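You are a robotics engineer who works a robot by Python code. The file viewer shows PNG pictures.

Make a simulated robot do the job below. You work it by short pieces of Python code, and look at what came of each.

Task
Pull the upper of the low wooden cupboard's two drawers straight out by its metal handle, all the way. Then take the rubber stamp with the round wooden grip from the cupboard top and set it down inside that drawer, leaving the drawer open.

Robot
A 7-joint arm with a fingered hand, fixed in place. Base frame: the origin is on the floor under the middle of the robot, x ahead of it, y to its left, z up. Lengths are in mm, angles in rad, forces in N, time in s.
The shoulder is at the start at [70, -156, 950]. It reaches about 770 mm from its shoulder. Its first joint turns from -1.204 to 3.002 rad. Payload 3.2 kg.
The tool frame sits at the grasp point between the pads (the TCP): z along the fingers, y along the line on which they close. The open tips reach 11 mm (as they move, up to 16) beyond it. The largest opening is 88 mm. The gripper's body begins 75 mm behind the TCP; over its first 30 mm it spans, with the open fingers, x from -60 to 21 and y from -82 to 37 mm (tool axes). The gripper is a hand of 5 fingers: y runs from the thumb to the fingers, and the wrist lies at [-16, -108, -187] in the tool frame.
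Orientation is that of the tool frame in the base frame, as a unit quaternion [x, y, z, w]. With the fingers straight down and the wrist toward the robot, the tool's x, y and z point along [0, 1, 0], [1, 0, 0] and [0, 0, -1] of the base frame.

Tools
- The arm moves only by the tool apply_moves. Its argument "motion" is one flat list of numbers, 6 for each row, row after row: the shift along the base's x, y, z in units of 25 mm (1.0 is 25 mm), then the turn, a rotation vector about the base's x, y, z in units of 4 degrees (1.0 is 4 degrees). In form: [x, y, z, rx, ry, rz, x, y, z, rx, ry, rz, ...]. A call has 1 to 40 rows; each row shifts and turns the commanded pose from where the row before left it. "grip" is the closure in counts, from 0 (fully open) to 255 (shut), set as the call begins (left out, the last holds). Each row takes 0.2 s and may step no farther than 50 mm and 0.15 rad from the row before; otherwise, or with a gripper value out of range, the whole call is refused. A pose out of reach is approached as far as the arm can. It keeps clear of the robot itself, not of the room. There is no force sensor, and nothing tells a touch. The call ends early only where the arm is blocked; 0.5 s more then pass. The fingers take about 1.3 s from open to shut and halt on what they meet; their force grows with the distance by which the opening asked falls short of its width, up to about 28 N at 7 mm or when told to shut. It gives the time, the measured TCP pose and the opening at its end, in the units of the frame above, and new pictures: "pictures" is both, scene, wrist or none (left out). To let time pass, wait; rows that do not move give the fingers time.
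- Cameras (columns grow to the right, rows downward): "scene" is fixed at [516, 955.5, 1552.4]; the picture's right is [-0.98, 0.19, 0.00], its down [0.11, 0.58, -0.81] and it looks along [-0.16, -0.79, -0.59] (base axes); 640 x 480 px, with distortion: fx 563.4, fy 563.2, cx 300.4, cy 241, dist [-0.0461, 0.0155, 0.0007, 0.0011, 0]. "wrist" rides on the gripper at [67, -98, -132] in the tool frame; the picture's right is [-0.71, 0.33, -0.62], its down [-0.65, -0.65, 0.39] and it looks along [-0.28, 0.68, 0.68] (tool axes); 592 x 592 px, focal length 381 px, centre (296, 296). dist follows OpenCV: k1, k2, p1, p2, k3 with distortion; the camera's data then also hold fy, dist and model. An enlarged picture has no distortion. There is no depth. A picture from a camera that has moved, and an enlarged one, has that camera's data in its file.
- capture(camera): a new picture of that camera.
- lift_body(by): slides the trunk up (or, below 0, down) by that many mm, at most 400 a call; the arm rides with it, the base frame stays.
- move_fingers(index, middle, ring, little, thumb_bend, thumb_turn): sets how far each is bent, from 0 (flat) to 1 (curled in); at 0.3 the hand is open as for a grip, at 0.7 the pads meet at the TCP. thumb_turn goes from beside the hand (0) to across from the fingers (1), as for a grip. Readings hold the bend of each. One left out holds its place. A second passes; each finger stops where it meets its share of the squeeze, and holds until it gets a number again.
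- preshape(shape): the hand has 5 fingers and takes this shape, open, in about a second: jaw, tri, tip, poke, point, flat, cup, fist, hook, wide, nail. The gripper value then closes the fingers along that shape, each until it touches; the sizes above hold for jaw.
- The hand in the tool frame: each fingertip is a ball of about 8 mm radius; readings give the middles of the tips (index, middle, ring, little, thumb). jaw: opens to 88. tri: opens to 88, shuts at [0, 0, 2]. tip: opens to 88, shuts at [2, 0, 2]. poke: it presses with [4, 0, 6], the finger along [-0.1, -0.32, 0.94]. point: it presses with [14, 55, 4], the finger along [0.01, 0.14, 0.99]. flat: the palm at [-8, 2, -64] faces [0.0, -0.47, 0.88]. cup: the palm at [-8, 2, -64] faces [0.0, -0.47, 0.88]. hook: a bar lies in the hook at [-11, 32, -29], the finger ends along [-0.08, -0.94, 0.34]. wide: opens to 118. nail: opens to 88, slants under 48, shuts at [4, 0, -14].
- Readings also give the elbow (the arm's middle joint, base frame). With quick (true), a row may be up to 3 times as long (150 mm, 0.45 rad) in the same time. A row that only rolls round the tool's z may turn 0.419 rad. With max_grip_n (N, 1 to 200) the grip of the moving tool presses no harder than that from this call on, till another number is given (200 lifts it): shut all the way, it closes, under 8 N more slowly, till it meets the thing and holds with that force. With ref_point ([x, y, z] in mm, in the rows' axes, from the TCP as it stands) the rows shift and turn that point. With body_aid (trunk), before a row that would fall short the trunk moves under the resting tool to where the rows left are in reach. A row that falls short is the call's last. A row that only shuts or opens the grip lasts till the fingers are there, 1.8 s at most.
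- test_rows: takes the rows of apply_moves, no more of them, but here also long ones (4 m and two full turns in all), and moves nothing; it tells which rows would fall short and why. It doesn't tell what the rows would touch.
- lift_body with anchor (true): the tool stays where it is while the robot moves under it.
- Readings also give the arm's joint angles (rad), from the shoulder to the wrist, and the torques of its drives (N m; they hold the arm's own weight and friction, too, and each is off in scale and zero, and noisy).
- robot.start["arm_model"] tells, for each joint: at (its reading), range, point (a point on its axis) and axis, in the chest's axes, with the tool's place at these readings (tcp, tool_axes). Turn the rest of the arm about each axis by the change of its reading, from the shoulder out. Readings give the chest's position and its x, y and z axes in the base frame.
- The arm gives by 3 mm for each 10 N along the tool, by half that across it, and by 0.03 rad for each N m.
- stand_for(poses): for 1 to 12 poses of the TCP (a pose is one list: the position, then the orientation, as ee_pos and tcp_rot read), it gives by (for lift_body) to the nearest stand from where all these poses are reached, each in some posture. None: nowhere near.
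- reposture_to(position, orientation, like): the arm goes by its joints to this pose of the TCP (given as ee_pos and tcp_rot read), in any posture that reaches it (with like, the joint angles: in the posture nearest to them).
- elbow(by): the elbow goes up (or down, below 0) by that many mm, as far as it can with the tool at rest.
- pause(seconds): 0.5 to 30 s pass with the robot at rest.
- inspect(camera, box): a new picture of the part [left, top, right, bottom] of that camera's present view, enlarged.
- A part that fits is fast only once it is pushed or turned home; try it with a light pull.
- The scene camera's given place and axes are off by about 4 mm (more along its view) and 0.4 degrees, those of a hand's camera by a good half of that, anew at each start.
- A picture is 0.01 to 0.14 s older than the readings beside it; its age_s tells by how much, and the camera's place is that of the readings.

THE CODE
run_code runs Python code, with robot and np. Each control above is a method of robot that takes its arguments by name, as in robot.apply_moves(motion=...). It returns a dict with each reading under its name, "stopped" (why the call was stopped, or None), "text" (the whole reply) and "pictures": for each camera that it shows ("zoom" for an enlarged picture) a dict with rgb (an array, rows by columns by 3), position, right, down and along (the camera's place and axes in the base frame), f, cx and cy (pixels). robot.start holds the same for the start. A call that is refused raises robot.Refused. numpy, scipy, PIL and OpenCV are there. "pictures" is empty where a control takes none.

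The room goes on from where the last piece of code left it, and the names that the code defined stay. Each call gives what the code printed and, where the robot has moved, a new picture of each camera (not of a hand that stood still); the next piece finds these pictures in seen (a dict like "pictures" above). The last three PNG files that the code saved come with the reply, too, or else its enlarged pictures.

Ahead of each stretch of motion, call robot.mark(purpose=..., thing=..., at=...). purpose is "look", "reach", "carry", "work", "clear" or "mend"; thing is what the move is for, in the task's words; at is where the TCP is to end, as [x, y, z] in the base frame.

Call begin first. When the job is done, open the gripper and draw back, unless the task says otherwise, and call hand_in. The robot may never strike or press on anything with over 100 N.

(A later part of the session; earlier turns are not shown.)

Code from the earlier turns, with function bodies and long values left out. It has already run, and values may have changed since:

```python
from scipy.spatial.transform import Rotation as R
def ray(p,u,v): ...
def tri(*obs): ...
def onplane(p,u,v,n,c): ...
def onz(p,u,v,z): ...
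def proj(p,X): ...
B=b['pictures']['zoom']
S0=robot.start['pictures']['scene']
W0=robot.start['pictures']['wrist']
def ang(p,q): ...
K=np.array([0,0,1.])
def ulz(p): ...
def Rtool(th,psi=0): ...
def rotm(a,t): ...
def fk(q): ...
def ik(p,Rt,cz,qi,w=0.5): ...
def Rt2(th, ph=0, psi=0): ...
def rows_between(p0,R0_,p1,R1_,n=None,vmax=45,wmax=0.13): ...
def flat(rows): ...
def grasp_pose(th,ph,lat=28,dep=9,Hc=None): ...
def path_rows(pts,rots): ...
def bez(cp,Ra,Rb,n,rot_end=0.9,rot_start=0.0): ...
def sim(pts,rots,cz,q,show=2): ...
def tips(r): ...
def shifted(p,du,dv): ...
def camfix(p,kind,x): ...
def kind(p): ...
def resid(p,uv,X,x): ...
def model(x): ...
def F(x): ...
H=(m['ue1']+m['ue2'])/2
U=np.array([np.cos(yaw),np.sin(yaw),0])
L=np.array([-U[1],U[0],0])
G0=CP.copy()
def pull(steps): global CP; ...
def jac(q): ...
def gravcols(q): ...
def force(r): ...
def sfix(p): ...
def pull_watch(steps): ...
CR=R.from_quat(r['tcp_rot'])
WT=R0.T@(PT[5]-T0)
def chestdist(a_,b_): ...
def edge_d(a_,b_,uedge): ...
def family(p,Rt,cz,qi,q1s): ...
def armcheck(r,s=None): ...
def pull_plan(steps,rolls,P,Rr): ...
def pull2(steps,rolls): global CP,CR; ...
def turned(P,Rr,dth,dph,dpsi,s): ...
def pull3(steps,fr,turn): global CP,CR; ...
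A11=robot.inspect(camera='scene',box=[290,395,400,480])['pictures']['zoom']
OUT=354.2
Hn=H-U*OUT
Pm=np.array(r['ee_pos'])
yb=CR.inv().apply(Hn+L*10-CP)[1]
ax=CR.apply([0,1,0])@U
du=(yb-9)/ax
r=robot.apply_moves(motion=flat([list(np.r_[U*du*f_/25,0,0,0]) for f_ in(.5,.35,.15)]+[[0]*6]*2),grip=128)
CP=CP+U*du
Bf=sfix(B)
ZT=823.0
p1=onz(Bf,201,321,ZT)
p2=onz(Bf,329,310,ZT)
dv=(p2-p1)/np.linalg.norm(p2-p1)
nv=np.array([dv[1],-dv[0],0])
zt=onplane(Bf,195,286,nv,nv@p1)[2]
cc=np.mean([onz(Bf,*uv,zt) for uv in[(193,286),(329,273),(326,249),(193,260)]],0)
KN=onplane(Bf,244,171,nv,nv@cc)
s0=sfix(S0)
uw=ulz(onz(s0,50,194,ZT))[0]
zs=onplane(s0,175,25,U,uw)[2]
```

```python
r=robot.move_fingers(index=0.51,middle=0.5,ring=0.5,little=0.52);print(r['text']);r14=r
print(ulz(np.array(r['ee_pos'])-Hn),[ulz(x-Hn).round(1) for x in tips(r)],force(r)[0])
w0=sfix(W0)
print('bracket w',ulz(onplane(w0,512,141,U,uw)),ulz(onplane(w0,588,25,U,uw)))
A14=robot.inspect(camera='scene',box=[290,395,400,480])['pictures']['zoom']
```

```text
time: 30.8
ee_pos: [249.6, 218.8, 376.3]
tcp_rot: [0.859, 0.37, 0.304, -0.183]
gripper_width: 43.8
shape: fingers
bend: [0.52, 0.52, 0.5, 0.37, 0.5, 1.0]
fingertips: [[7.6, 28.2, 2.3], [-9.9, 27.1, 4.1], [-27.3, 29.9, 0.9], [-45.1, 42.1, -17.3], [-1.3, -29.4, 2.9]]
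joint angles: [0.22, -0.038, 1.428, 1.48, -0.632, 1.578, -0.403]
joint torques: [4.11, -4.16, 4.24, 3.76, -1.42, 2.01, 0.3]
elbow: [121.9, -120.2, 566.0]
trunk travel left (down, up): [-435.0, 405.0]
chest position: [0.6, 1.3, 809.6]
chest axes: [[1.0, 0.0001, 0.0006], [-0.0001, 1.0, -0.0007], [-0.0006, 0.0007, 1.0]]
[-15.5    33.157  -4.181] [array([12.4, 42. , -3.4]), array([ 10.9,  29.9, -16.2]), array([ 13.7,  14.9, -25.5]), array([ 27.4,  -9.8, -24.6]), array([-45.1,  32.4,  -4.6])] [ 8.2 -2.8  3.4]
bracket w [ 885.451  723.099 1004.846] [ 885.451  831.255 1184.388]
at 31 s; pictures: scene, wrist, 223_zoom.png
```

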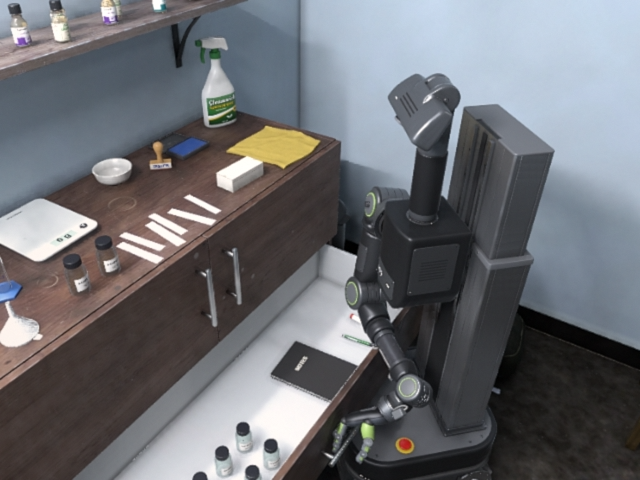

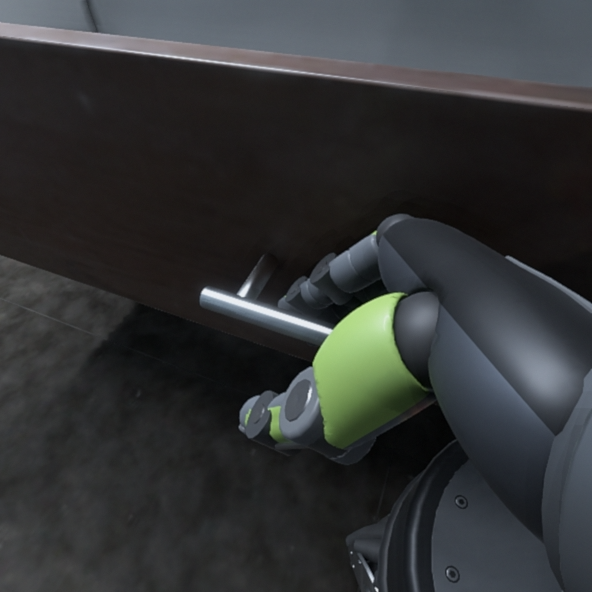

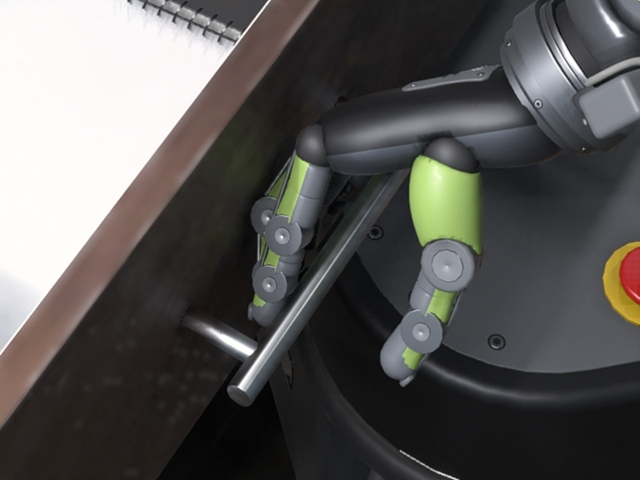

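```python
pv_t=np.array([-10,38,-35.])
pv=CP+CR.apply(pv_t);zt_=CR.apply([0,0,1]);zt_=zt_-(zt_@U)*U;zt_/=np.linalg.norm(zt_)
dirw=-zt_*0.8+K*0.25;dirw/=np.linalg.norm(dirw);print(ulz(dirw))
pts=[CP];rots=[CR]
for s,a_,o_ in[(4,2,1.5),(11,4.5,3),(21,6,3.5),(34,6,3.5),(46,6,4),(52,6,5)]:
    Rr=R.from_rotvec(-L*np.radians(a_))*CR;pts.append(pv+dirw*s-U*o_-Rr.apply(pv_t));rots.append(Rr)
for p,rr in zip(pts,rots): print([ulz(p+rr.apply(x)-Hn).round().tolist() for x in r14['fingertips'][:4]])
rows_out=path_rows(pts,rots);print(robot.test_rows(motion=flat(rows_out))['text'])
PO,RO=pts[-1],rots[-1]
def Ryaw(th,yawdeg,ph=0): return Rt2(th,ph,yawdeg+44.7)
for th in(70,80,90):
  for yw in(-45,-27,-10,0):
    Rk=Ryaw(th,yw);Rp=Ryaw(th,-20)
    print(th,yw,robot.stand_for(poses=[list(KN+K*dz)+list(Rk.as_quat()) for dz in(0,70)]).get('by'),ulz(KN+Rk.apply(WT)).round())
```

```text
[-0.    -0.522  0.853]
[[17.0, 40.0, -8.0], [15.0, 28.0, -20.0], [18.0, 13.0, -30.0], [32.0, -12.0, -29.0]]
[[16.0, 38.0, -5.0], [15.0, 26.0, -17.0], [18.0, 10.0, -27.0], [32.0, -14.0, -25.0]]
[[15.0, 34.0, 1.0], [15.0, 22.0, -12.0], [18.0, 7.0, -21.0], [32.0, -18.0, -19.0]]
[[15.0, 29.0, 9.0], [15.0, 17.0, -4.0], [19.0, 2.0, -13.0], [32.0, -23.0, -10.0]]
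[[15.0, 22.0, 20.0], [15.0, 10.0, 7.0], [19.0, -5.0, -2.0], [32.0, -30.0, 1.0]]
[[15.0, 16.0, 30.0], [14.0, 4.0, 17.0], [18.0, -11.0, 9.0], [32.0, -36.0, 11.0]]
[[14.0, 13.0, 35.0], [13.0, 1.0, 23.0], [17.0, -15.0, 14.0], [31.0, -39.0, 16.0]]
every row is in reach
fingertips at the last pose, as now bent (base frame): [[256.0, 183.0, 417.0], [247.0, 174.0, 405.0], [239.0, 160.0, 395.0], [232.0, 134.0, 398.0], [209.0, 216.0, 411.0]]
70 -45 200.0 [ 585.  106. 1023.]
70 -27 200.0 [ 598.   55. 1023.]
70 -10 200.0 [ 624.   14. 1023.]
70 0 200.0 [ 644.   -7. 1023.]
80 -45 300.0 [ 612.  105. 1050.]
80 -27 300.0 [ 623.   63. 1050.]
80 -10 300.0 [ 646.   29. 1050.]
80 0 300.0 [ 663.   12. 1050.]
90 -45 300.0 [ 643.  105. 1071.]
90 -27 300.0 [ 653.   73. 1071.]
90 -10 300.0 [ 671.   46. 1071.]
90 0 None [ 685.   34. 1071.]
at 31 s; pictures: scene, wrist
```

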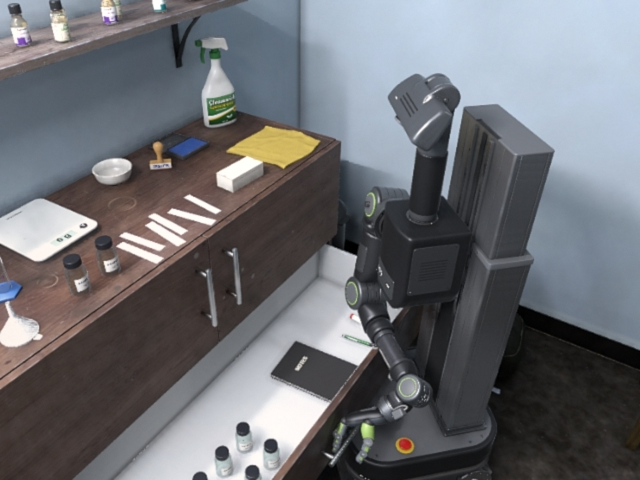

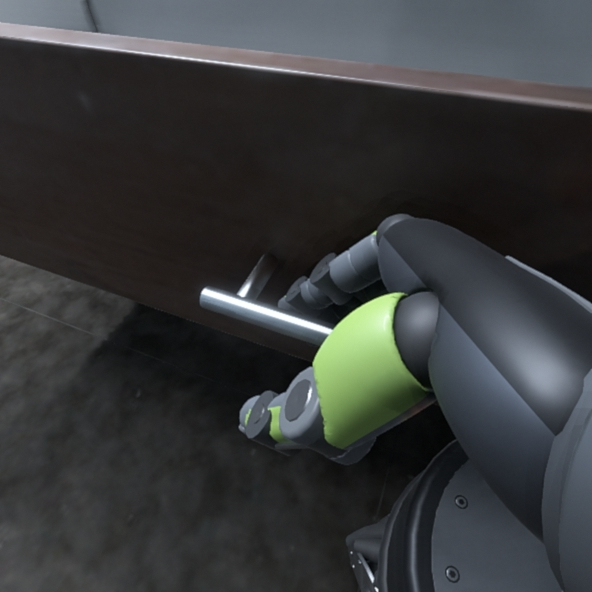

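```python
Rr=rots[-1];pts2=pts[:-1]+[pv+dirw*56-U*8-Rr.apply(pv_t),pv+dirw*62-U*13-Rr.apply(pv_t)];rots2=rots+[Rr]
rows_out=path_rows(pts2,rots2);tr=robot.test_rows(motion=flat(rows_out));print(tr['text'])
if 'would fall short' not in tr:
    r=robot.apply_moves(motion=flat(rows_out));CP,CR=pts2[-1],rots2[-1];print(r['text']);r15=r
    print(ulz(np.array(r['ee_pos'])-CP),[ulz(x-Hn).round(1) for x in tips(r)],force(r)[0]);armcheck(r,354)
    A15=robot.inspect(camera='scene',box=[290,395,400,480])['pictures']['zoom']
```

```text
every row is in reach
fingertips at the last pose, as now bent (base frame): [[247.0, 185.0, 426.0], [238.0, 176.0, 413.0], [230.0, 162.0, 404.0], [222.0, 136.0, 407.0], [199.0, 218.0, 419.0]]
time: 33.3
ee_pos: [218.6, 198.2, 423.0]
tcp_rot: [0.855, 0.385, 0.321, -0.136]
gripper_width: 44.6
shape: fingers
bend: [0.51, 0.44, 0.5, 0.43, 0.5, 1.0]
fingertips: [[8.4, 29.2, 2.5], [-9.7, 36.8, 1.2], [-27.3, 29.9, 0.9], [-45.2, 39.2, -16.6], [0.0, -29.4, 2.9]]
joint angles: [0.199, -0.012, 1.349, 1.651, -0.73, 1.805, -0.503]
joint torques: [1.27, -6.77, 1.65, 5.81, -1.03, 0.09, 0.05]
elbow: [113.3, -124.1, 565.0]
joints allow a turn about the tool's z of: [0.524, -3.665]
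trunk travel left (down, up): [-435.0, 405.0]
chest position: [-1.3, -0.5, 810.6]
chest axes: [[1.0, 0.0, 0.0003], [0.0, 1.0, 0.0002], [-0.0003, -0.0002, 1.0]]
[-0.952 -1.792  2.312] [array([ 5.7,  6.2, 46.5]), array([14.1, -8. , 35.8]), array([  8.1, -21.8,  24.4]), array([ 18.6, -46.3,  26.1]), array([-52.5,  -2.9,  39.9])] [ 0.2 -1.4  2.9]
s 354 chest 74.0 119.0 edge 81.0
at 33 s; pictures: scene, wrist, 241_zoom.png
```

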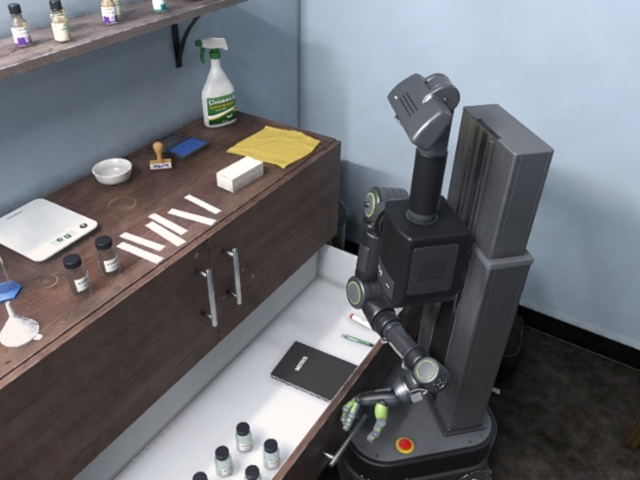

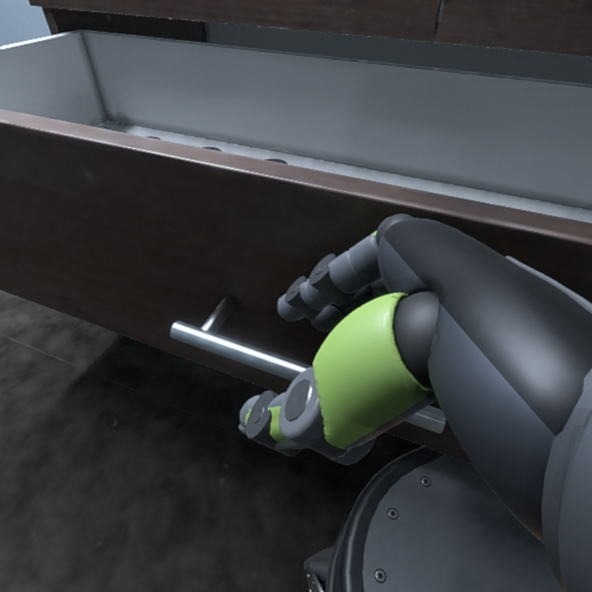

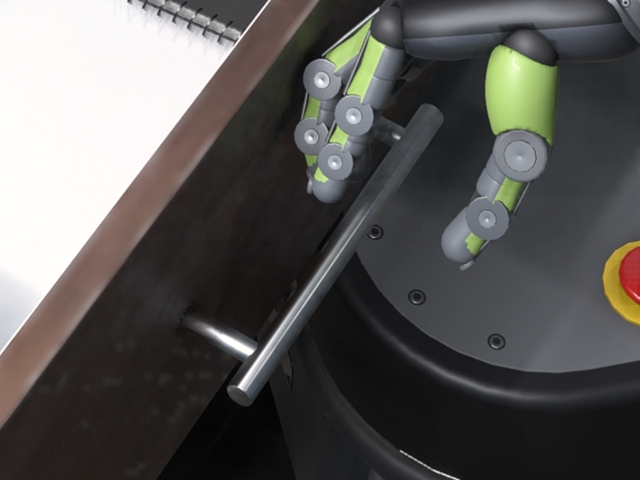

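```python
def UL(u,l,z): return U*u+L*l+K*z
qn=np.array(r15['joint angles'])
def stamp_plan(by,th,yw,P=None,Rr=None):
    Rk=Ryaw(th,yw);P=CP+K*by if P is None else P;Rr=CR if Rr is None else Rr
    pre=KN+K*60-Rk.apply([0,0,1])*15-U*5
    pts,rots=bez([P,UL(200,290,800),UL(260,230,1020),UL(520,150,1000),pre],Rr,Rk,21,rot_end=0.85)
    return pts,rots,Rk,pre
for by in(170,220,270):
  for th,yw in[(70,-35),(80,-35)]:
    pts,rots,Rk,pre=stamp_plan(by,th,yw)
    rows=path_rows(pts,rots)+rows_between(pre,Rk,KN-K*4,Rk,n=2)
    print(by,th,yw,np.abs(np.array(rows)).max(0).round(2),robot.test_rows(motion=flat(rows))['text'][:150].split('\n')[0])
by=220
pts,rots,Rk,pre=stamp_plan(by,78,-35)
q=sim(pts+[KN],rots+[Rk],810+by,qn.copy())
```

```text
170 70 -35 [1.08 1.63 1.56 0.65 0.16 0.02] would fall short: row 4, 5, 6, 7, 8, 9, 10, 11, 12, 13, 14, 15, 16, 17, 18, 19, 20, 21 (row 4: the arm would meet the robot's body; short by 42.0 mm a
170 80 -35 [1.08 1.63 1.58 0.57 0.28 0.03] would fall short: row 4, 5, 6, 7, 8, 9, 10, 11, 12, 13, 14, 15, 16, 17, 18, 19, 20, 21 (row 4: the arm would meet the robot's body; short by 48.0 mm a
220 70 -35 [1.04 1.56 1.56 0.65 0.16 0.02] would fall short: row 4, 5, 6, 7, 8, 9, 10, 11, 12, 13, 14, 15, 16, 17, 18, 19, 20, 21 (row 4: the arm would meet the robot's body; short by 32.0 mm a
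220 80 -35 [1.05 1.57 1.58 0.57 0.28 0.03] would fall short: row 4, 5, 6, 7, 8, 9, 10, 11, 12, 13, 14, 15, 16, 17, 18, 19, 20, 21 (row 4: the arm would meet the robot's body; short by 38.0 mm a
270 70 -35 [1.   1.51 1.56 0.65 0.16 0.02] would fall short: row 4, 5, 6, 7, 8, 9, 10, 11, 12, 13, 14, 15, 16, 17, 18, 19, 20, 21 (row 4: the arm would meet the robot's body; short by 18.0 mm a
270 80 -35 [1.01 1.51 1.58 0.57 0.28 0.03] would fall short: row 4, 5, 6, 7, 8, 9, 10, 11, 12, 13, 14, 15, 16, 17, 18, 19, 20, 21 (row 4: the arm would meet the robot's body; short by 24.0 mm a
0 [ 17. 296. 641.] [ 0.2  -0.01  1.35  1.65 -0.72  1.79 -0.51] 0.0 elbow [170.  -9. 786.] wrist [-85. 156. 770.]
2 [ 57. 294. 678.] [ 0.27  0.09  1.41  1.88 -0.67  1.88 -0.67] 0.0 elbow [201. -13. 788.] wrist [-48. 160. 812.]
4 [118. 285. 745.] [ 0.33  0.21  1.58  2.2  -0.61  2.01 -0.96] 0.0 elbow [234. -21. 795.] wrist [ 10. 162. 886.]
6 [177. 271. 812.] [ 0.11  0.18  1.9   2.43 -0.78  2.01 -1.49] 0.0 elbow [198. -49. 784.] wrist [ 65. 160. 960.]
8 [241. 251. 874.] [-0.06 -0.14  2.18  2.51 -1.02  1.96 -2.11] 9.6 elbow [120. -19. 787.] wrist [ 119.  165. 1029.]
10 [312. 227. 925.] [ 0.13 -0.4   2.5   2.51 -1.04  2.   -2.61] 13.4 elbow [117.  55. 813.] wrist [ 191.  159. 1089.]
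12 [391. 201. 960.] [ 0.18 -0.4   2.57  2.51 -1.17  1.88 -2.76] 50.1 elbow [126.  63. 816.] wrist [ 203.  155. 1095.]
14 [477. 176. 978.] [ 0.09 -0.4   2.57  2.51 -1.32  1.66 -2.81] 114.3 elbow [112.  49. 811.] wrist [ 207.  159. 1078.]
16 [565. 153. 981.] [-0.02 -0.4   2.57  2.51 -1.43  1.47 -2.82] 185.6 elbow [ 95.  32. 807.] wrist [ 210.  161. 1057.]
18 [654. 135. 973.] [-0.1  -0.4   2.57  2.51 -1.51  1.36 -2.8 ] 264.1 elbow [ 81.  19. 806.] wrist [ 211.  163. 1041.]
20 [728. 122. 962.] [-0.16 -0.4   2.57  2.51 -1.55  1.3  -2.75] 333.6 elbow [ 73.  10. 807.] wrist [ 211.  163. 1030.]
22 [750. 121. 885.] [-0.32 -0.4   2.57  2.51 -1.56  1.23 -2.64] 359.1 elbow [ 47. -16. 811.] wrist [209. 161. 998.]
at 33 s; pictures: scene, wrist
```

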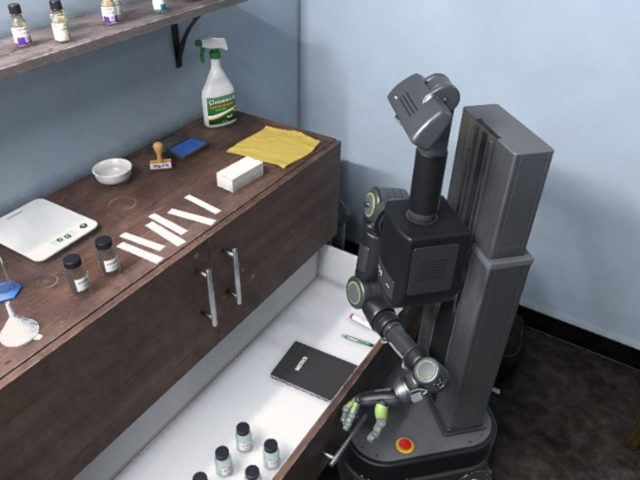

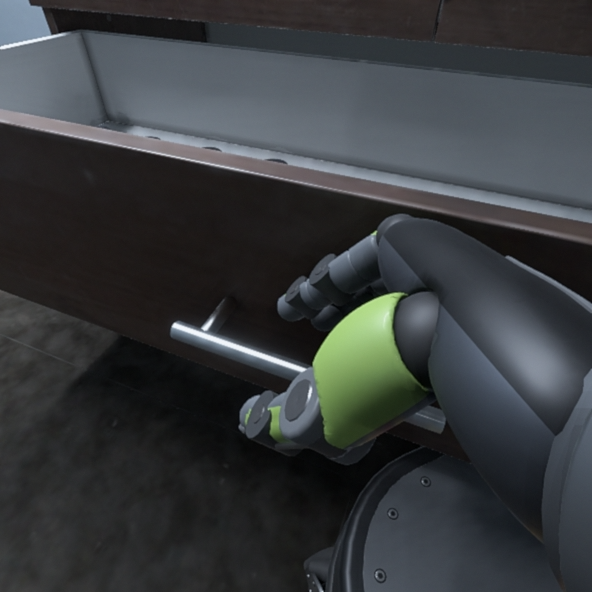

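```python
def stamp_plan(by,th,yw,c1,c2,c3,n=23,P=None,re=0.85):
    Rk=Ryaw(th,yw);P=CP+K*by if P is None else P
    pre=KN+K*60-Rk.apply([0,0,1])*15-U*5
    pts,rots=bez([P,UL(*c1),UL(*c2),UL(*c3),pre],CR,Rk,n,rot_end=re)
    return pts,rots,Rk,pre
def clear_edge(pts):
    return min(np.hypot(max(0,433-p@U),max(0,p[2]-823)) for p in pts)
for by,c1,c2,c3 in[(250,(330,290,650),(330,230,1020),(380,150,1040)),(300,(300,290,730),(300,230,1000),(420,150,1030)),(350,(250,290,790),(300,230,980),(450,150,1010)),(400,(200,280,840),(300,230,960),(480,150,1000))]:
    pts,rots,Rk,pre=stamp_plan(by,78,-35,c1,c2,c3)
    rows=path_rows(pts,rots)+rows_between(pre,Rk,KN-K*4,Rk,n=2)
    print(by,round(clear_edge(pts)),np.abs(np.array(rows)).max(0).round(2),robot.test_rows(motion=flat(rows))['text'][:200].split('\n')[0])
    q=sim(pts+[KN],rots+[Rk],810+by,qn.copy(),show=3)
```

```text
250 118 [1.09 1.45 1.57 0.53 0.23 0.02] would fall short: row 10, 11, 12, 13, 14, 15 (row 10: joint 4 at its end (1 is at the shoulder); short by 42.0 mm and 0.035 rad; another posture of the arm reaches the last pose; with body_aid the rob
0 [ 17. 296. 671.] [ 0.2  -0.01  1.35  1.65 -0.72  1.79 -0.51] 0.0 elbow [170.  -9. 816.] wrist [-85. 156. 800.]
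3 [108. 292. 678.] [ 0.32  0.24  1.46  1.91 -0.6   1.77 -0.65] 0.0 elbow [236. -31. 824.] wrist [  2. 163. 815.]
6 [216. 277. 736.] [ 0.46  0.54  1.66  2.25 -0.36  1.8  -0.9 ] 0.0 elbow [306. -62. 858.] wrist [104. 163. 882.]
9 [294. 251. 828.] [ 0.57  0.74  2.    2.51 -0.02  1.93 -1.18] 0.5 elbow [348. -82. 897.] wrist [176. 154. 981.]
12 [363. 214. 925.] [ 1.04  0.96  2.18  2.51  0.66  2.01 -1.28] 12.7 elbow [398. -94. 993.] wrist [ 244.  150. 1089.]
15 [460. 171. 987.] [ 0.94  1.26  2.57  2.41  0.87  1.83 -1.67] 0.0 elbow [ 384. -165. 1027.] wrist [ 330.  108. 1147.]
18 [580. 141. 989.] [ 0.95  1.34  2.54  2.05  0.83  1.59 -2.02] 0.0 elbow [ 378. -179. 1037.] wrist [ 443.   96. 1150.]
21 [702. 124. 968.] [ 1.02  1.17  2.48  1.55  0.72  1.35 -2.34] 0.0 elbow [ 392. -143. 1021.] wrist [ 562.   84. 1128.]
24 [750. 121. 885.] [ 0.94  1.08  2.42  1.3   0.66  1.09 -2.38] 0.0 elbow [ 393. -126.  999.] wrist [ 611.   81. 1045.]
300 134 [1.01 1.37 1.57 0.53 0.23 0.02] would fall short: row 10, 11, 12, 13, 14 (row 10: joint 4 at its end (1 is at the shoulder); short by 41.0 mm and 0.035 rad; another posture of the arm reaches the last pose; with body_aid the robot l
0 [ 17. 296. 721.] [ 0.2  -0.01  1.35  1.65 -0.72  1.79 -0.51] 0.0 elbow [170.  -9. 866.] wrist [-85. 156. 850.]
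3 [102. 292. 734.] [ 0.32  0.23  1.46  1.92 -0.61  1.79 -0.66] 0.0 elbow [233. -29. 874.] wrist [ -3. 162. 871.]
6 [205. 276. 789.] [ 0.45  0.51  1.65  2.26 -0.39  1.83 -0.9 ] 0.0 elbow [301. -59. 904.] wrist [ 94. 162. 935.]
9 [288. 247. 868.] [ 0.52  0.73  1.98  2.51 -0.09  1.93 -1.18] 0.9 elbow [340. -87. 940.] wrist [ 170.  150. 1021.]
12 [370. 208. 944.] [ 0.64  0.87  2.4   2.51  0.37  2.01 -1.46] 16.0 elbow [ 370. -102.  983.] wrist [ 252.  149. 1107.]
15 [474. 169. 984.] [ 0.73  1.36  2.57  2.43  0.76  1.64 -1.6 ] 0.0 elbow [ 372. -188. 1077.] wrist [ 343.  107. 1144.]
18 [588. 141. 985.] [ 0.76  1.38  2.55  2.07  0.75  1.45 -1.94] 0.0 elbow [ 371. -190. 1081.] wrist [ 451.   96. 1146.]
21 [704. 124. 967.] [ 0.87  1.19  2.5   1.57  0.68  1.25 -2.27] 0.0 elbow [ 386. -152. 1057.] wrist [ 564.   84. 1128.]
24 [750. 121. 885.] [ 0.83  1.05  2.44  1.27  0.6   1.   -2.33] 0.0 elbow [ 388. -125. 1032.] wrist [ 611.   81. 1045.]
350 135 [0.94 1.31 1.57 0.53 0.23 0.02] would fall short: row 10, 11, 12, 13 (row 10: joint 4 at its end (1 is at the shoulder); short by 26.0 mm and 0.017 rad; another posture of the arm reaches the last pose; with body_aid the robot looks
0 [ 17. 296. 771.] [ 0.2  -0.01  1.35  1.65 -0.72  1.79 -0.51] 0.0 elbow [170.  -9. 916.] wrist [-85. 156. 900.]
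3 [ 98. 291. 787.] [ 0.31  0.22  1.46  1.92 -0.61  1.8  -0.67] 0.0 elbow [230. -28. 923.] wrist [ -8. 161. 924.]
6 [198. 272. 835.] [ 0.44  0.5   1.63  2.25 -0.41  1.84 -0.89] 0.0 elbow [297. -59. 952.] wrist [ 87. 158. 981.]
9 [288. 241. 896.] [ 0.53  0.79  1.9   2.5  -0.1   1.86 -1.1 ] 0.0 elbow [346. -99. 998.] wrist [ 170.  144. 1050.]
12 [381. 204. 948.] [ 0.26  0.83  2.57  2.51  0.1   1.84 -1.59] 11.0 elbow [ 329. -135.  992.] wrist [ 261.  138. 1107.]
15 [485. 169. 975.] [ 0.5   1.38  2.57  2.4   0.59  1.49 -1.54] 0.0 elbow [ 364. -197. 1117.] wrist [ 354.  106. 1135.]
18 [594. 142. 977.] [ 0.58  1.37  2.56  2.05  0.63  1.33 -1.86] 0.0 elbow [ 367. -193. 1118.] wrist [ 457.   97. 1138.]
21 [705. 125. 965.] [ 0.73  1.17  2.53  1.56  0.61  1.15 -2.21] 0.0 elbow [ 381. -154. 1091.] wrist [ 566.   84. 1126.]
24 [750. 121. 885.] [ 0.74  0.99  2.46  1.2   0.52  0.9  -2.29] 0.0 elbow [ 382. -118. 1063.] wrist [ 611.   81. 1045.]
400 134 [0.87 1.26 1.57 0.53 0.23 0.02] every row is in reach
0 [ 17. 296. 821.] [ 0.2  -0.01  1.35  1.65 -0.72  1.79 -0.51] 0.0 elbow [170.  -9. 966.] wrist [-85. 156. 950.]
3 [ 95. 286. 836.] [ 0.31  0.22  1.44  1.92 -0.62  1.81 -0.66] 0.0 elbow [229. -30. 972.] wrist [-11. 157. 974.]
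6 [195. 263. 874.] [ 0.42  0.53  1.6   2.25 -0.44  1.83 -0.86] 0.0 elbow [ 297.  -66. 1002.] wrist [  83.  150. 1021.]
9 [291. 233. 916.] [ 0.52  0.85  1.82  2.46 -0.15  1.77 -1.03] 0.0 elbow [ 347. -113. 1054.] wrist [ 173.  136. 1070.]
12 [390. 200. 950.] [ 0.61  1.2   2.05  2.5   0.21  1.58 -1.18] 0.0 elbow [ 370. -165. 1125.] wrist [ 266.  120. 1108.]
15 [493. 169. 969.] [ 0.7   1.4   2.16  2.32  0.45  1.35 -1.41] 0.0 elbow [ 367. -195. 1171.] wrist [ 362.  106. 1129.]
18 [599. 143. 973.] [ 0.76  1.38  2.19  1.99  0.54  1.19 -1.73] 0.0 elbow [ 370. -189. 1171.] wrist [ 461.   98. 1134.]
21 [707. 125. 964.] [ 0.85  1.21  2.2   1.51  0.61  0.99 -2.05] 0.0 elbow [ 383. -156. 1152.] wrist [ 567.   85. 1125.]
24 [750. 121. 885.] [ 0.84  0.99  2.16  1.09  0.54  0.74 -2.13] 0.0 elbow [ 386. -110. 1118.] wrist [ 611.   81. 1045.]
at 33 s; pictures: scene, wrist
```

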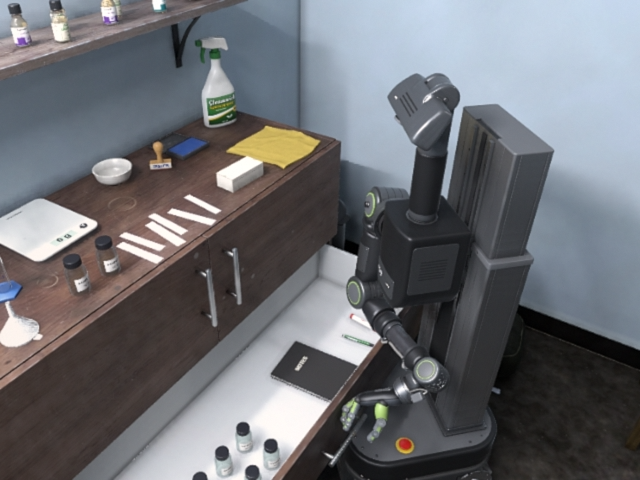

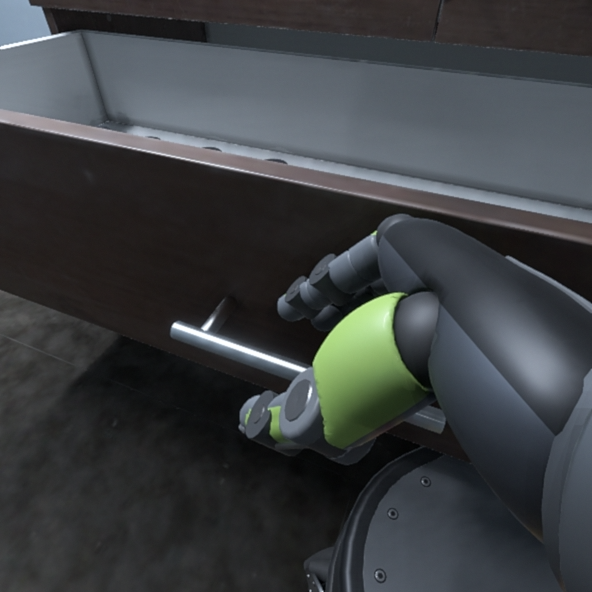

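```python
for by,c1,c2,c3 in[(280,(320,330,710),(290,360,1000),(430,250,1040)),(320,(300,320,750),(290,330,990),(440,230,1030))]:
    pts,rots,Rk,pre=stamp_plan(by,80,-35,c1,c2,c3,re=1.0)
    rows=path_rows(pts,rots)+rows_between(pre,Rk,KN-K*4,Rk,n=2)
    print(by,round(clear_edge(pts)),np.abs(np.array(rows)).max(0).round(2),max(np.linalg.norm(x[:3]) for x in rows),robot.test_rows(motion=flat(rows))['text'][:200].split('\n')[0])
    q=sim(pts+[KN],rots+[Rk],810+by,qn.copy(),show=3)
```

```text
280 129 [1.27 1.55 1.58 0.44 0.21 0.02] 1.6448119066111608 every row is in reach
0 [ 17. 296. 701.] [ 0.2  -0.01  1.35  1.65 -0.72  1.79 -0.51] 0.0 elbow [170.  -9. 846.] wrist [-85. 156. 830.]
3 [105. 307. 714.] [ 0.33  0.2   1.49  1.88 -0.59  1.76 -0.66] 0.0 elbow [232. -22. 854.] wrist [  1. 176. 851.]
6 [212. 320. 773.] [ 0.49  0.41  1.73  2.13 -0.32  1.77 -0.93] 0.0 elbow [294. -32. 882.] wrist [103. 202. 919.]
9 [296. 319. 863.] [ 0.65  0.52  2.03  2.28 -0.    1.88 -1.22] 0.0 elbow [336. -29. 917.] wrist [ 183.  214. 1016.]
12 [381. 291. 947.] [ 0.79  0.65  2.35  2.29  0.32  1.96 -1.5 ] 0.0 elbow [370. -42. 957.] wrist [ 264.  201. 1105.]
15 [485. 240. 988.] [ 0.85  0.92  2.57  2.17  0.58  1.82 -1.75] 0.0 elbow [ 389.  -97. 1000.] wrist [ 362.  165. 1150.]
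18 [595. 186. 988.] [ 0.89  1.14  2.57  1.91  0.72  1.55 -2.01] 0.0 elbow [ 389. -142. 1034.] wrist [ 468.  126. 1153.]
21 [706. 136. 968.] [ 0.95  1.1   2.53  1.49  0.7   1.33 -2.35] 0.0 elbow [ 393. -132. 1036.] wrist [ 574.   92. 1134.]
24 [750. 121. 885.] [ 0.87  1.03  2.48  1.25  0.63  1.07 -2.4 ] 0.0 elbow [ 391. -119. 1016.] wrist [ 617.   82. 1050.]
320 135 [1.18 1.46 1.58 0.44 0.21 0.02] 1.5827199028826953 every row is in reach
0 [ 17. 296. 741.] [ 0.2  -0.01  1.35  1.65 -0.72  1.79 -0.51] 0.0 elbow [170.  -9. 886.] wrist [-85. 156. 870.]
3 [102. 304. 753.] [ 0.33  0.2   1.48  1.88 -0.6   1.76 -0.66] 0.0 elbow [230. -23. 894.] wrist [ -2. 172. 890.]
6 [208. 310. 805.] [ 0.47  0.44  1.7   2.15 -0.35  1.77 -0.9 ] 0.0 elbow [294. -40. 921.] wrist [ 99. 192. 950.]
9 [296. 301. 883.] [ 0.61  0.61  1.98  2.32 -0.03  1.84 -1.16] 0.0 elbow [340. -52. 957.] wrist [ 183.  196. 1035.]
12 [386. 270. 952.] [ 0.71  0.81  2.31  2.37  0.33  1.83 -1.41] 0.0 elbow [ 372.  -84. 1001.] wrist [ 269.  180. 1110.]
15 [489. 224. 984.] [ 0.71  1.07  2.54  2.23  0.59  1.65 -1.66] 0.0 elbow [ 381. -137. 1045.] wrist [ 367.  149. 1146.]
18 [598. 177. 985.] [ 0.74  1.21  2.57  1.95  0.7   1.42 -1.94] 0.0 elbow [ 380. -162. 1072.] wrist [ 471.  117. 1149.]
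21 [707. 134. 967.] [ 0.84  1.13  2.53  1.51  0.68  1.23 -2.29] 0.0 elbow [ 387. -141. 1067.] wrist [ 574.   89. 1133.]
24 [750. 121. 885.] [ 0.81  1.    2.47  1.21  0.6   0.99 -2.36] 0.0 elbow [ 387. -117. 1044.] wrist [ 617.   82. 1050.]
at 33 s; pictures: scene, wrist
```

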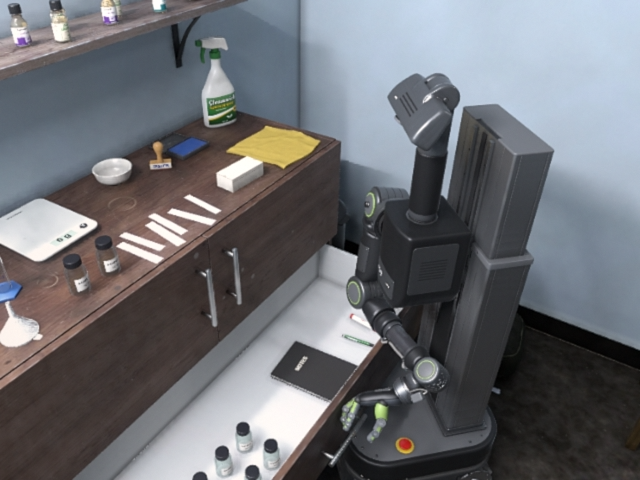

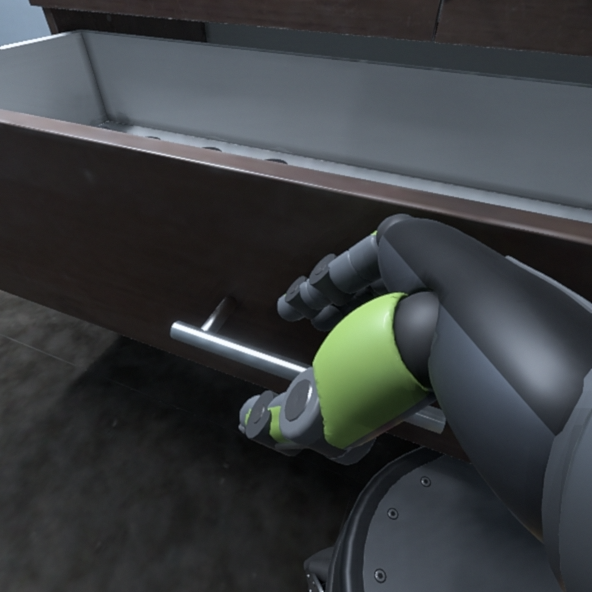

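```python
robot.mark(purpose='reach',thing='rubber stamp',at=[float(x) for x in KN-K*3])
r=robot.lift_body(by=320);print(r['text'],r['stopped']);r16=r
Pm=np.array(r['ee_pos']);CR=R.from_quat(r['tcp_rot'])
pts,rots,Rk,pre=stamp_plan(320,80,-35,(300,320,750),(290,330,990),(440,230,1030),P=Pm,re=1.0)
rows=path_rows(pts,rots);tr=robot.test_rows(motion=flat(rows));print(tr['text'])
if 'would fall short' not in tr and not r['stopped']:
    r=robot.apply_moves(motion=flat(rows),grip=50);CP,CR=pts[-1],rots[-1];print(r['text'],r['stopped']);r17=r
    print(np.array(r['ee_pos'])-CP,ulz(r['elbow']))
```

```text
time: 37.7
ee_pos: [218.1, 197.5, 741.6]
tcp_rot: [0.854, 0.385, 0.322, -0.136]
gripper_width: 44.6
shape: fingers
bend: [0.51, 0.44, 0.5, 0.43, 0.49, 1.0]
fingertips: [[8.4, 29.2, 2.5], [-9.5, 37.6, -0.8], [-27.3, 29.9, 0.9], [-45.2, 39.2, -16.6], [0.0, -29.4, 2.9]]
joint angles: [0.188, -0.007, 1.358, 1.653, -0.74, 1.799, -0.51]
joint torques: [1.8, -7.18, 1.64, 5.91, -1.07, 0.19, -0.03]
elbow: [112.3, -126.1, 884.4]
trunk travel left (down, up): [-755.0, 85.0]
chest position: [-0.4, -0.5, 1129.6]
chest axes: [[1.0, 0.0, 0.0004], [0.0, 1.0, 0.0002], [-0.0004, -0.0002, 1.0]] None
every row is in reach
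fingertips at the last pose, as now bent (base frame): [[643.0, -446.0, 963.0], [639.0, -467.0, 967.0], [623.0, -477.0, 965.0], [618.0, -494.0, 983.0], [591.0, -420.0, 953.0]]
time: 43.4
ee_pos: [613.8, -436.0, 959.0]
tcp_rot: [0.884, 0.459, 0.039, 0.079]
gripper_width: 69.6
shape: jaw
bend: [0.39, 0.38, 0.38, 0.38, 0.38, 0.99]
fingertips: [[8.6, 40.8, 1.0], [-10.2, 43.5, 3.4], [-28.1, 43.1, 0.7], [-44.6, 41.4, -17.5], [-0.8, -43.5, 2.8]]
joint angles: [1.223, 1.164, 2.039, 1.319, 0.812, 1.082, -2.293]
joint torques: [11.87, 1.6, 7.15, 2.01, -0.66, -0.55, 0.1]
elbow: [190.5, -376.0, 1097.0]
joints allow a turn about the tool's z of: [1.222, -0.349]
trunk travel left (down, up): [-755.0, 85.0]
chest position: [-0.4, -1.4, 1127.3]
chest axes: [[1.0, 0.0, -0.0008], [0.0, 1.0, 0.0019], [0.0008, -0.0019, 1.0]] None
[ 1.009  0.891 -0.35 ] [ 399.884 -133.264 1097.   ]
at 43 s; pictures: scene, wrist
```

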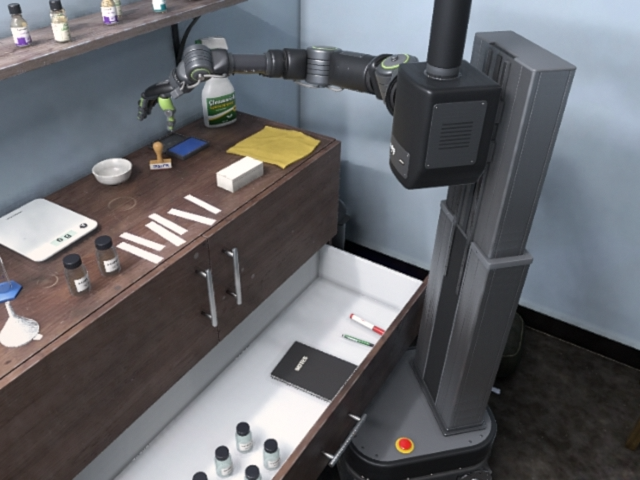

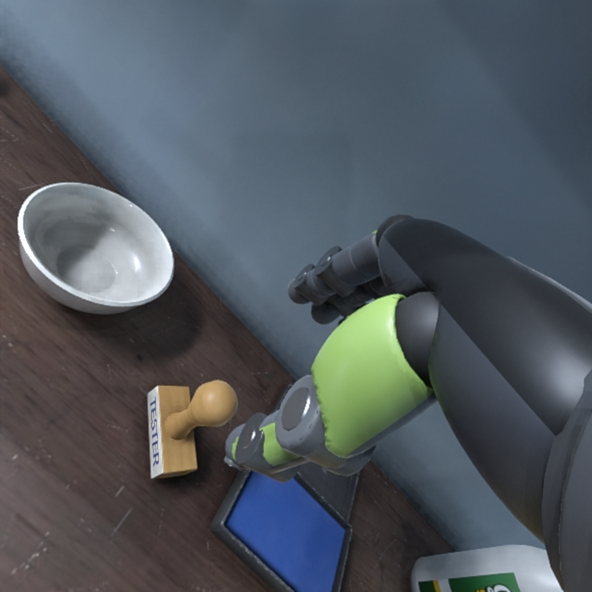

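```python
S17=seen['scene'];W17=seen['wrist']
C17=robot.inspect(camera='wrist',box=[130,360,260,490])['pictures']['zoom']
B17=robot.inspect(camera='scene',box=[110,85,230,175])['pictures']['zoom']
D17=robot.inspect(camera='scene',box=[130,240,440,480])['pictures']['zoom']
```

```text
at 43 s; pictures: 262_zoom.png, 263_zoom.png, 264_zoom.png
```

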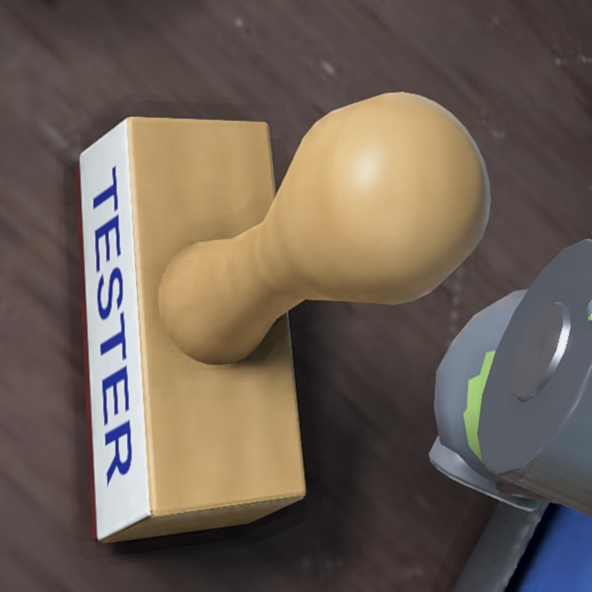

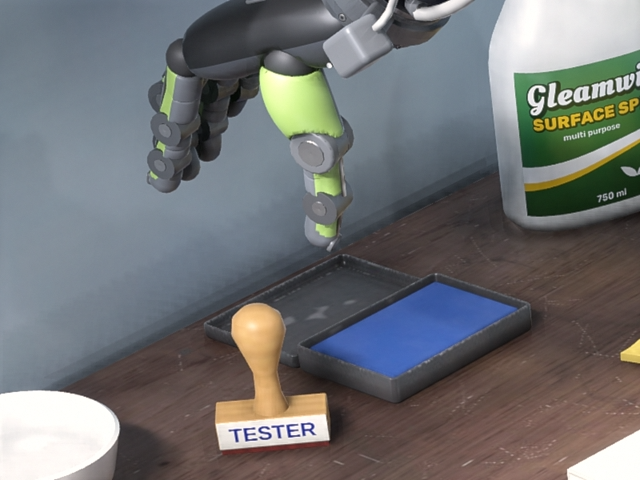

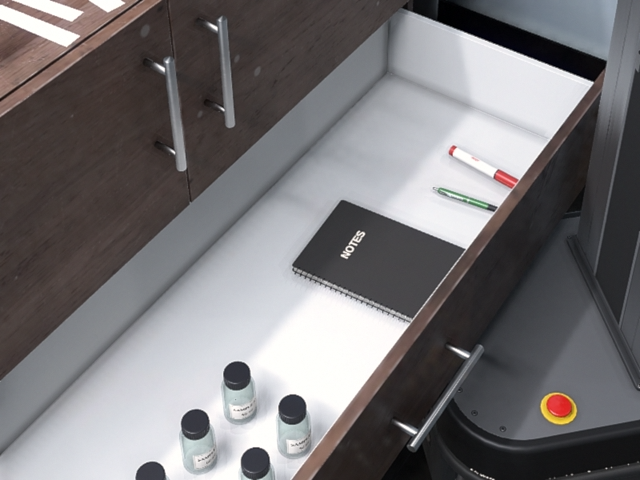

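```python
c17=sfix(C17);b17=sfix(B17);tp=tips(r17)
print('scene tips',proj(b17,tp[0]),(166,179),proj(b17,tp[4]),(321,233))
print('wrist thumb',proj(c17,tp[4]))
for nm,a_,b_ in[('knob',(244,171),(388,197)),('TL',(193,286),(129,117)),('TR',(329,273),(151,515)),('BR',(326,249),(305,495)),('BL',(193,260),(268,122)),('bot R',(329,310),(96,541))]:
    x,er=tri((Bf,*a_),(c17,*b_));print(nm,x,er)
kn_,_=tri((Bf,244,171),(c17,388,197));print('knob dia',206/c17['f']*np.linalg.norm(kn_-c17['position']))
d17=sfix(D17)
for nm,uv,z in[('nb corner',(292,268),310),('nb corner2',(341,200),310),('nb front',(408,319),310),('cap1',(237,371),378),('cap2',(292,404),378),('back floor',(389,72),300),('back floor',(250,210),300),('back floor',(10,445),300)]: print(nm,ulz(onz(d17,*uv,z)).round())
# drawer floor height from the far corner: vertical edge through its top
for uv in[(403,9),(592,81)]: print('side top',[ulz(onz(d17,*uv,z)).round() for z in(440,455,470)])
```

```text
scene tips [164.663 174.755] (166, 179) [322.616 228.307] (321, 233)
wrist thumb [532.969 404.46 ]
knob [ 619.375 -447.737  882.014] [0.511 0.511]
TL [ 646.982 -436.044  836.82 ] [0.628 0.628]
TR [ 590.837 -435.442  837.513] [1.051 1.051]
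BR [ 591.459 -459.55   836.541] [0.572 0.572]
BL [ 647.136 -459.239  837.053] [0.402 0.402]
bot R [ 592.307 -436.927  819.012] [0.145 0.145]
knob dia 28.8659938608031
nb corner [349. 194. 310.]
nb corner2 [365.  44. 310.]
nb front [165. 179. 310.]
cap1 [274. 410. 378.]
cap2 [190. 410. 378.]
back floor [ 472. -267.  300.]
back floor [474. 131. 300.]
back floor [480. 608. 300.]
side top [array([ 454., -277.,  440.]), array([ 444., -259.,  455.]), array([ 433., -241.,  470.])]
side top [array([ 111., -278.,  440.]), array([ 105., -260.,  455.]), array([ 100., -243.,  470.])]
at 43 s; pictures: none, as the robot has not moved
```

```python
KN=np.array([619.2,-447.6,882.0]);Rk=Ryaw(82,-35)
tg=KN-K*1.5
Pm=np.array(r17['ee_pos']);Rm=R.from_quat(r17['tcp_rot'])
pts,rots=bez([Pm,tg+K*45-Rk.apply([0,1,0])*3,tg+K*20,tg],Rm,Rk,6,rot_end=0.7)
rows=path_rows(pts,rots);tr=robot.test_rows(motion=flat(rows));print(tr['text'])
if 'would fall short' not in tr:
    r=robot.apply_moves(motion=flat(rows));CP,CR=pts[-1],rots[-1];r18=r
    err=np.array(r['ee_pos'])-CP;print(err,r['stopped'],R.from_quat(r['tcp_rot']).inv().apply(KN-r['ee_pos']))
    C18=robot.inspect(camera='wrist',box=[170,240,400,470])['pictures']['zoom']
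    if np.linalg.norm(err)<3.5 and not r['stopped']:
        r=robot.apply_moves(motion=[0.]*6,grip=255,max_grip_n=12);print(r['text']);r19=r
        C19=robot.inspect(camera='wrist',box=[170,240,400,470])['pictures']['zoom']
        B19=robot.inspect(camera='scene',box=[120,110,210,180])['pictures']['zoom']
```

```text
every row is in reach
fingertips at the last pose, as now bent (base frame): [[658.0, -465.0, 887.0], [649.0, -481.0, 885.0], [639.0, -496.0, 887.0], [626.0, -507.0, 905.0], [584.0, -424.0, 873.0]]
[ 1.5 -0.2  1.6] None [-0.702 -1.341 -0.093]
time: 47.2
ee_pos: [619.5, -448.8, 881.9]
tcp_rot: [0.886, 0.459, 0.035, 0.061]
gripper_width: 21.0
shape: jaw
bend: [0.68, 0.65, 0.59, 0.57, 0.55, 1.0]
fingertips: [[9.7, 9.9, 0.9], [-11.0, 12.6, 4.4], [-28.3, 18.8, 0.1], [-44.8, 24.0, -11.9], [-0.1, -27.3, 1.6]]
joint angles: [1.1, 1.089, 2.023, 1.157, 0.806, 0.915, -2.292]
joint torques: [11.03, 2.76, 7.1, 1.95, -0.62, -0.68, 0.12]
elbow: [200.8, -364.4, 1073.6]
joints allow a turn about the tool's z of: [1.047, -0.349]
trunk travel left (down, up): [-755.0, 85.0]
chest position: [1.7, -3.2, 1128.3]
chest axes: [[1.0, 0.0, -0.0009], [0.0, 1.0, 0.0019], [0.0009, -0.0019, 1.0]]
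at 47 s; pictures: scene, wrist, 267_zoom.png, 269_zoom.png, 270_zoom.png
```

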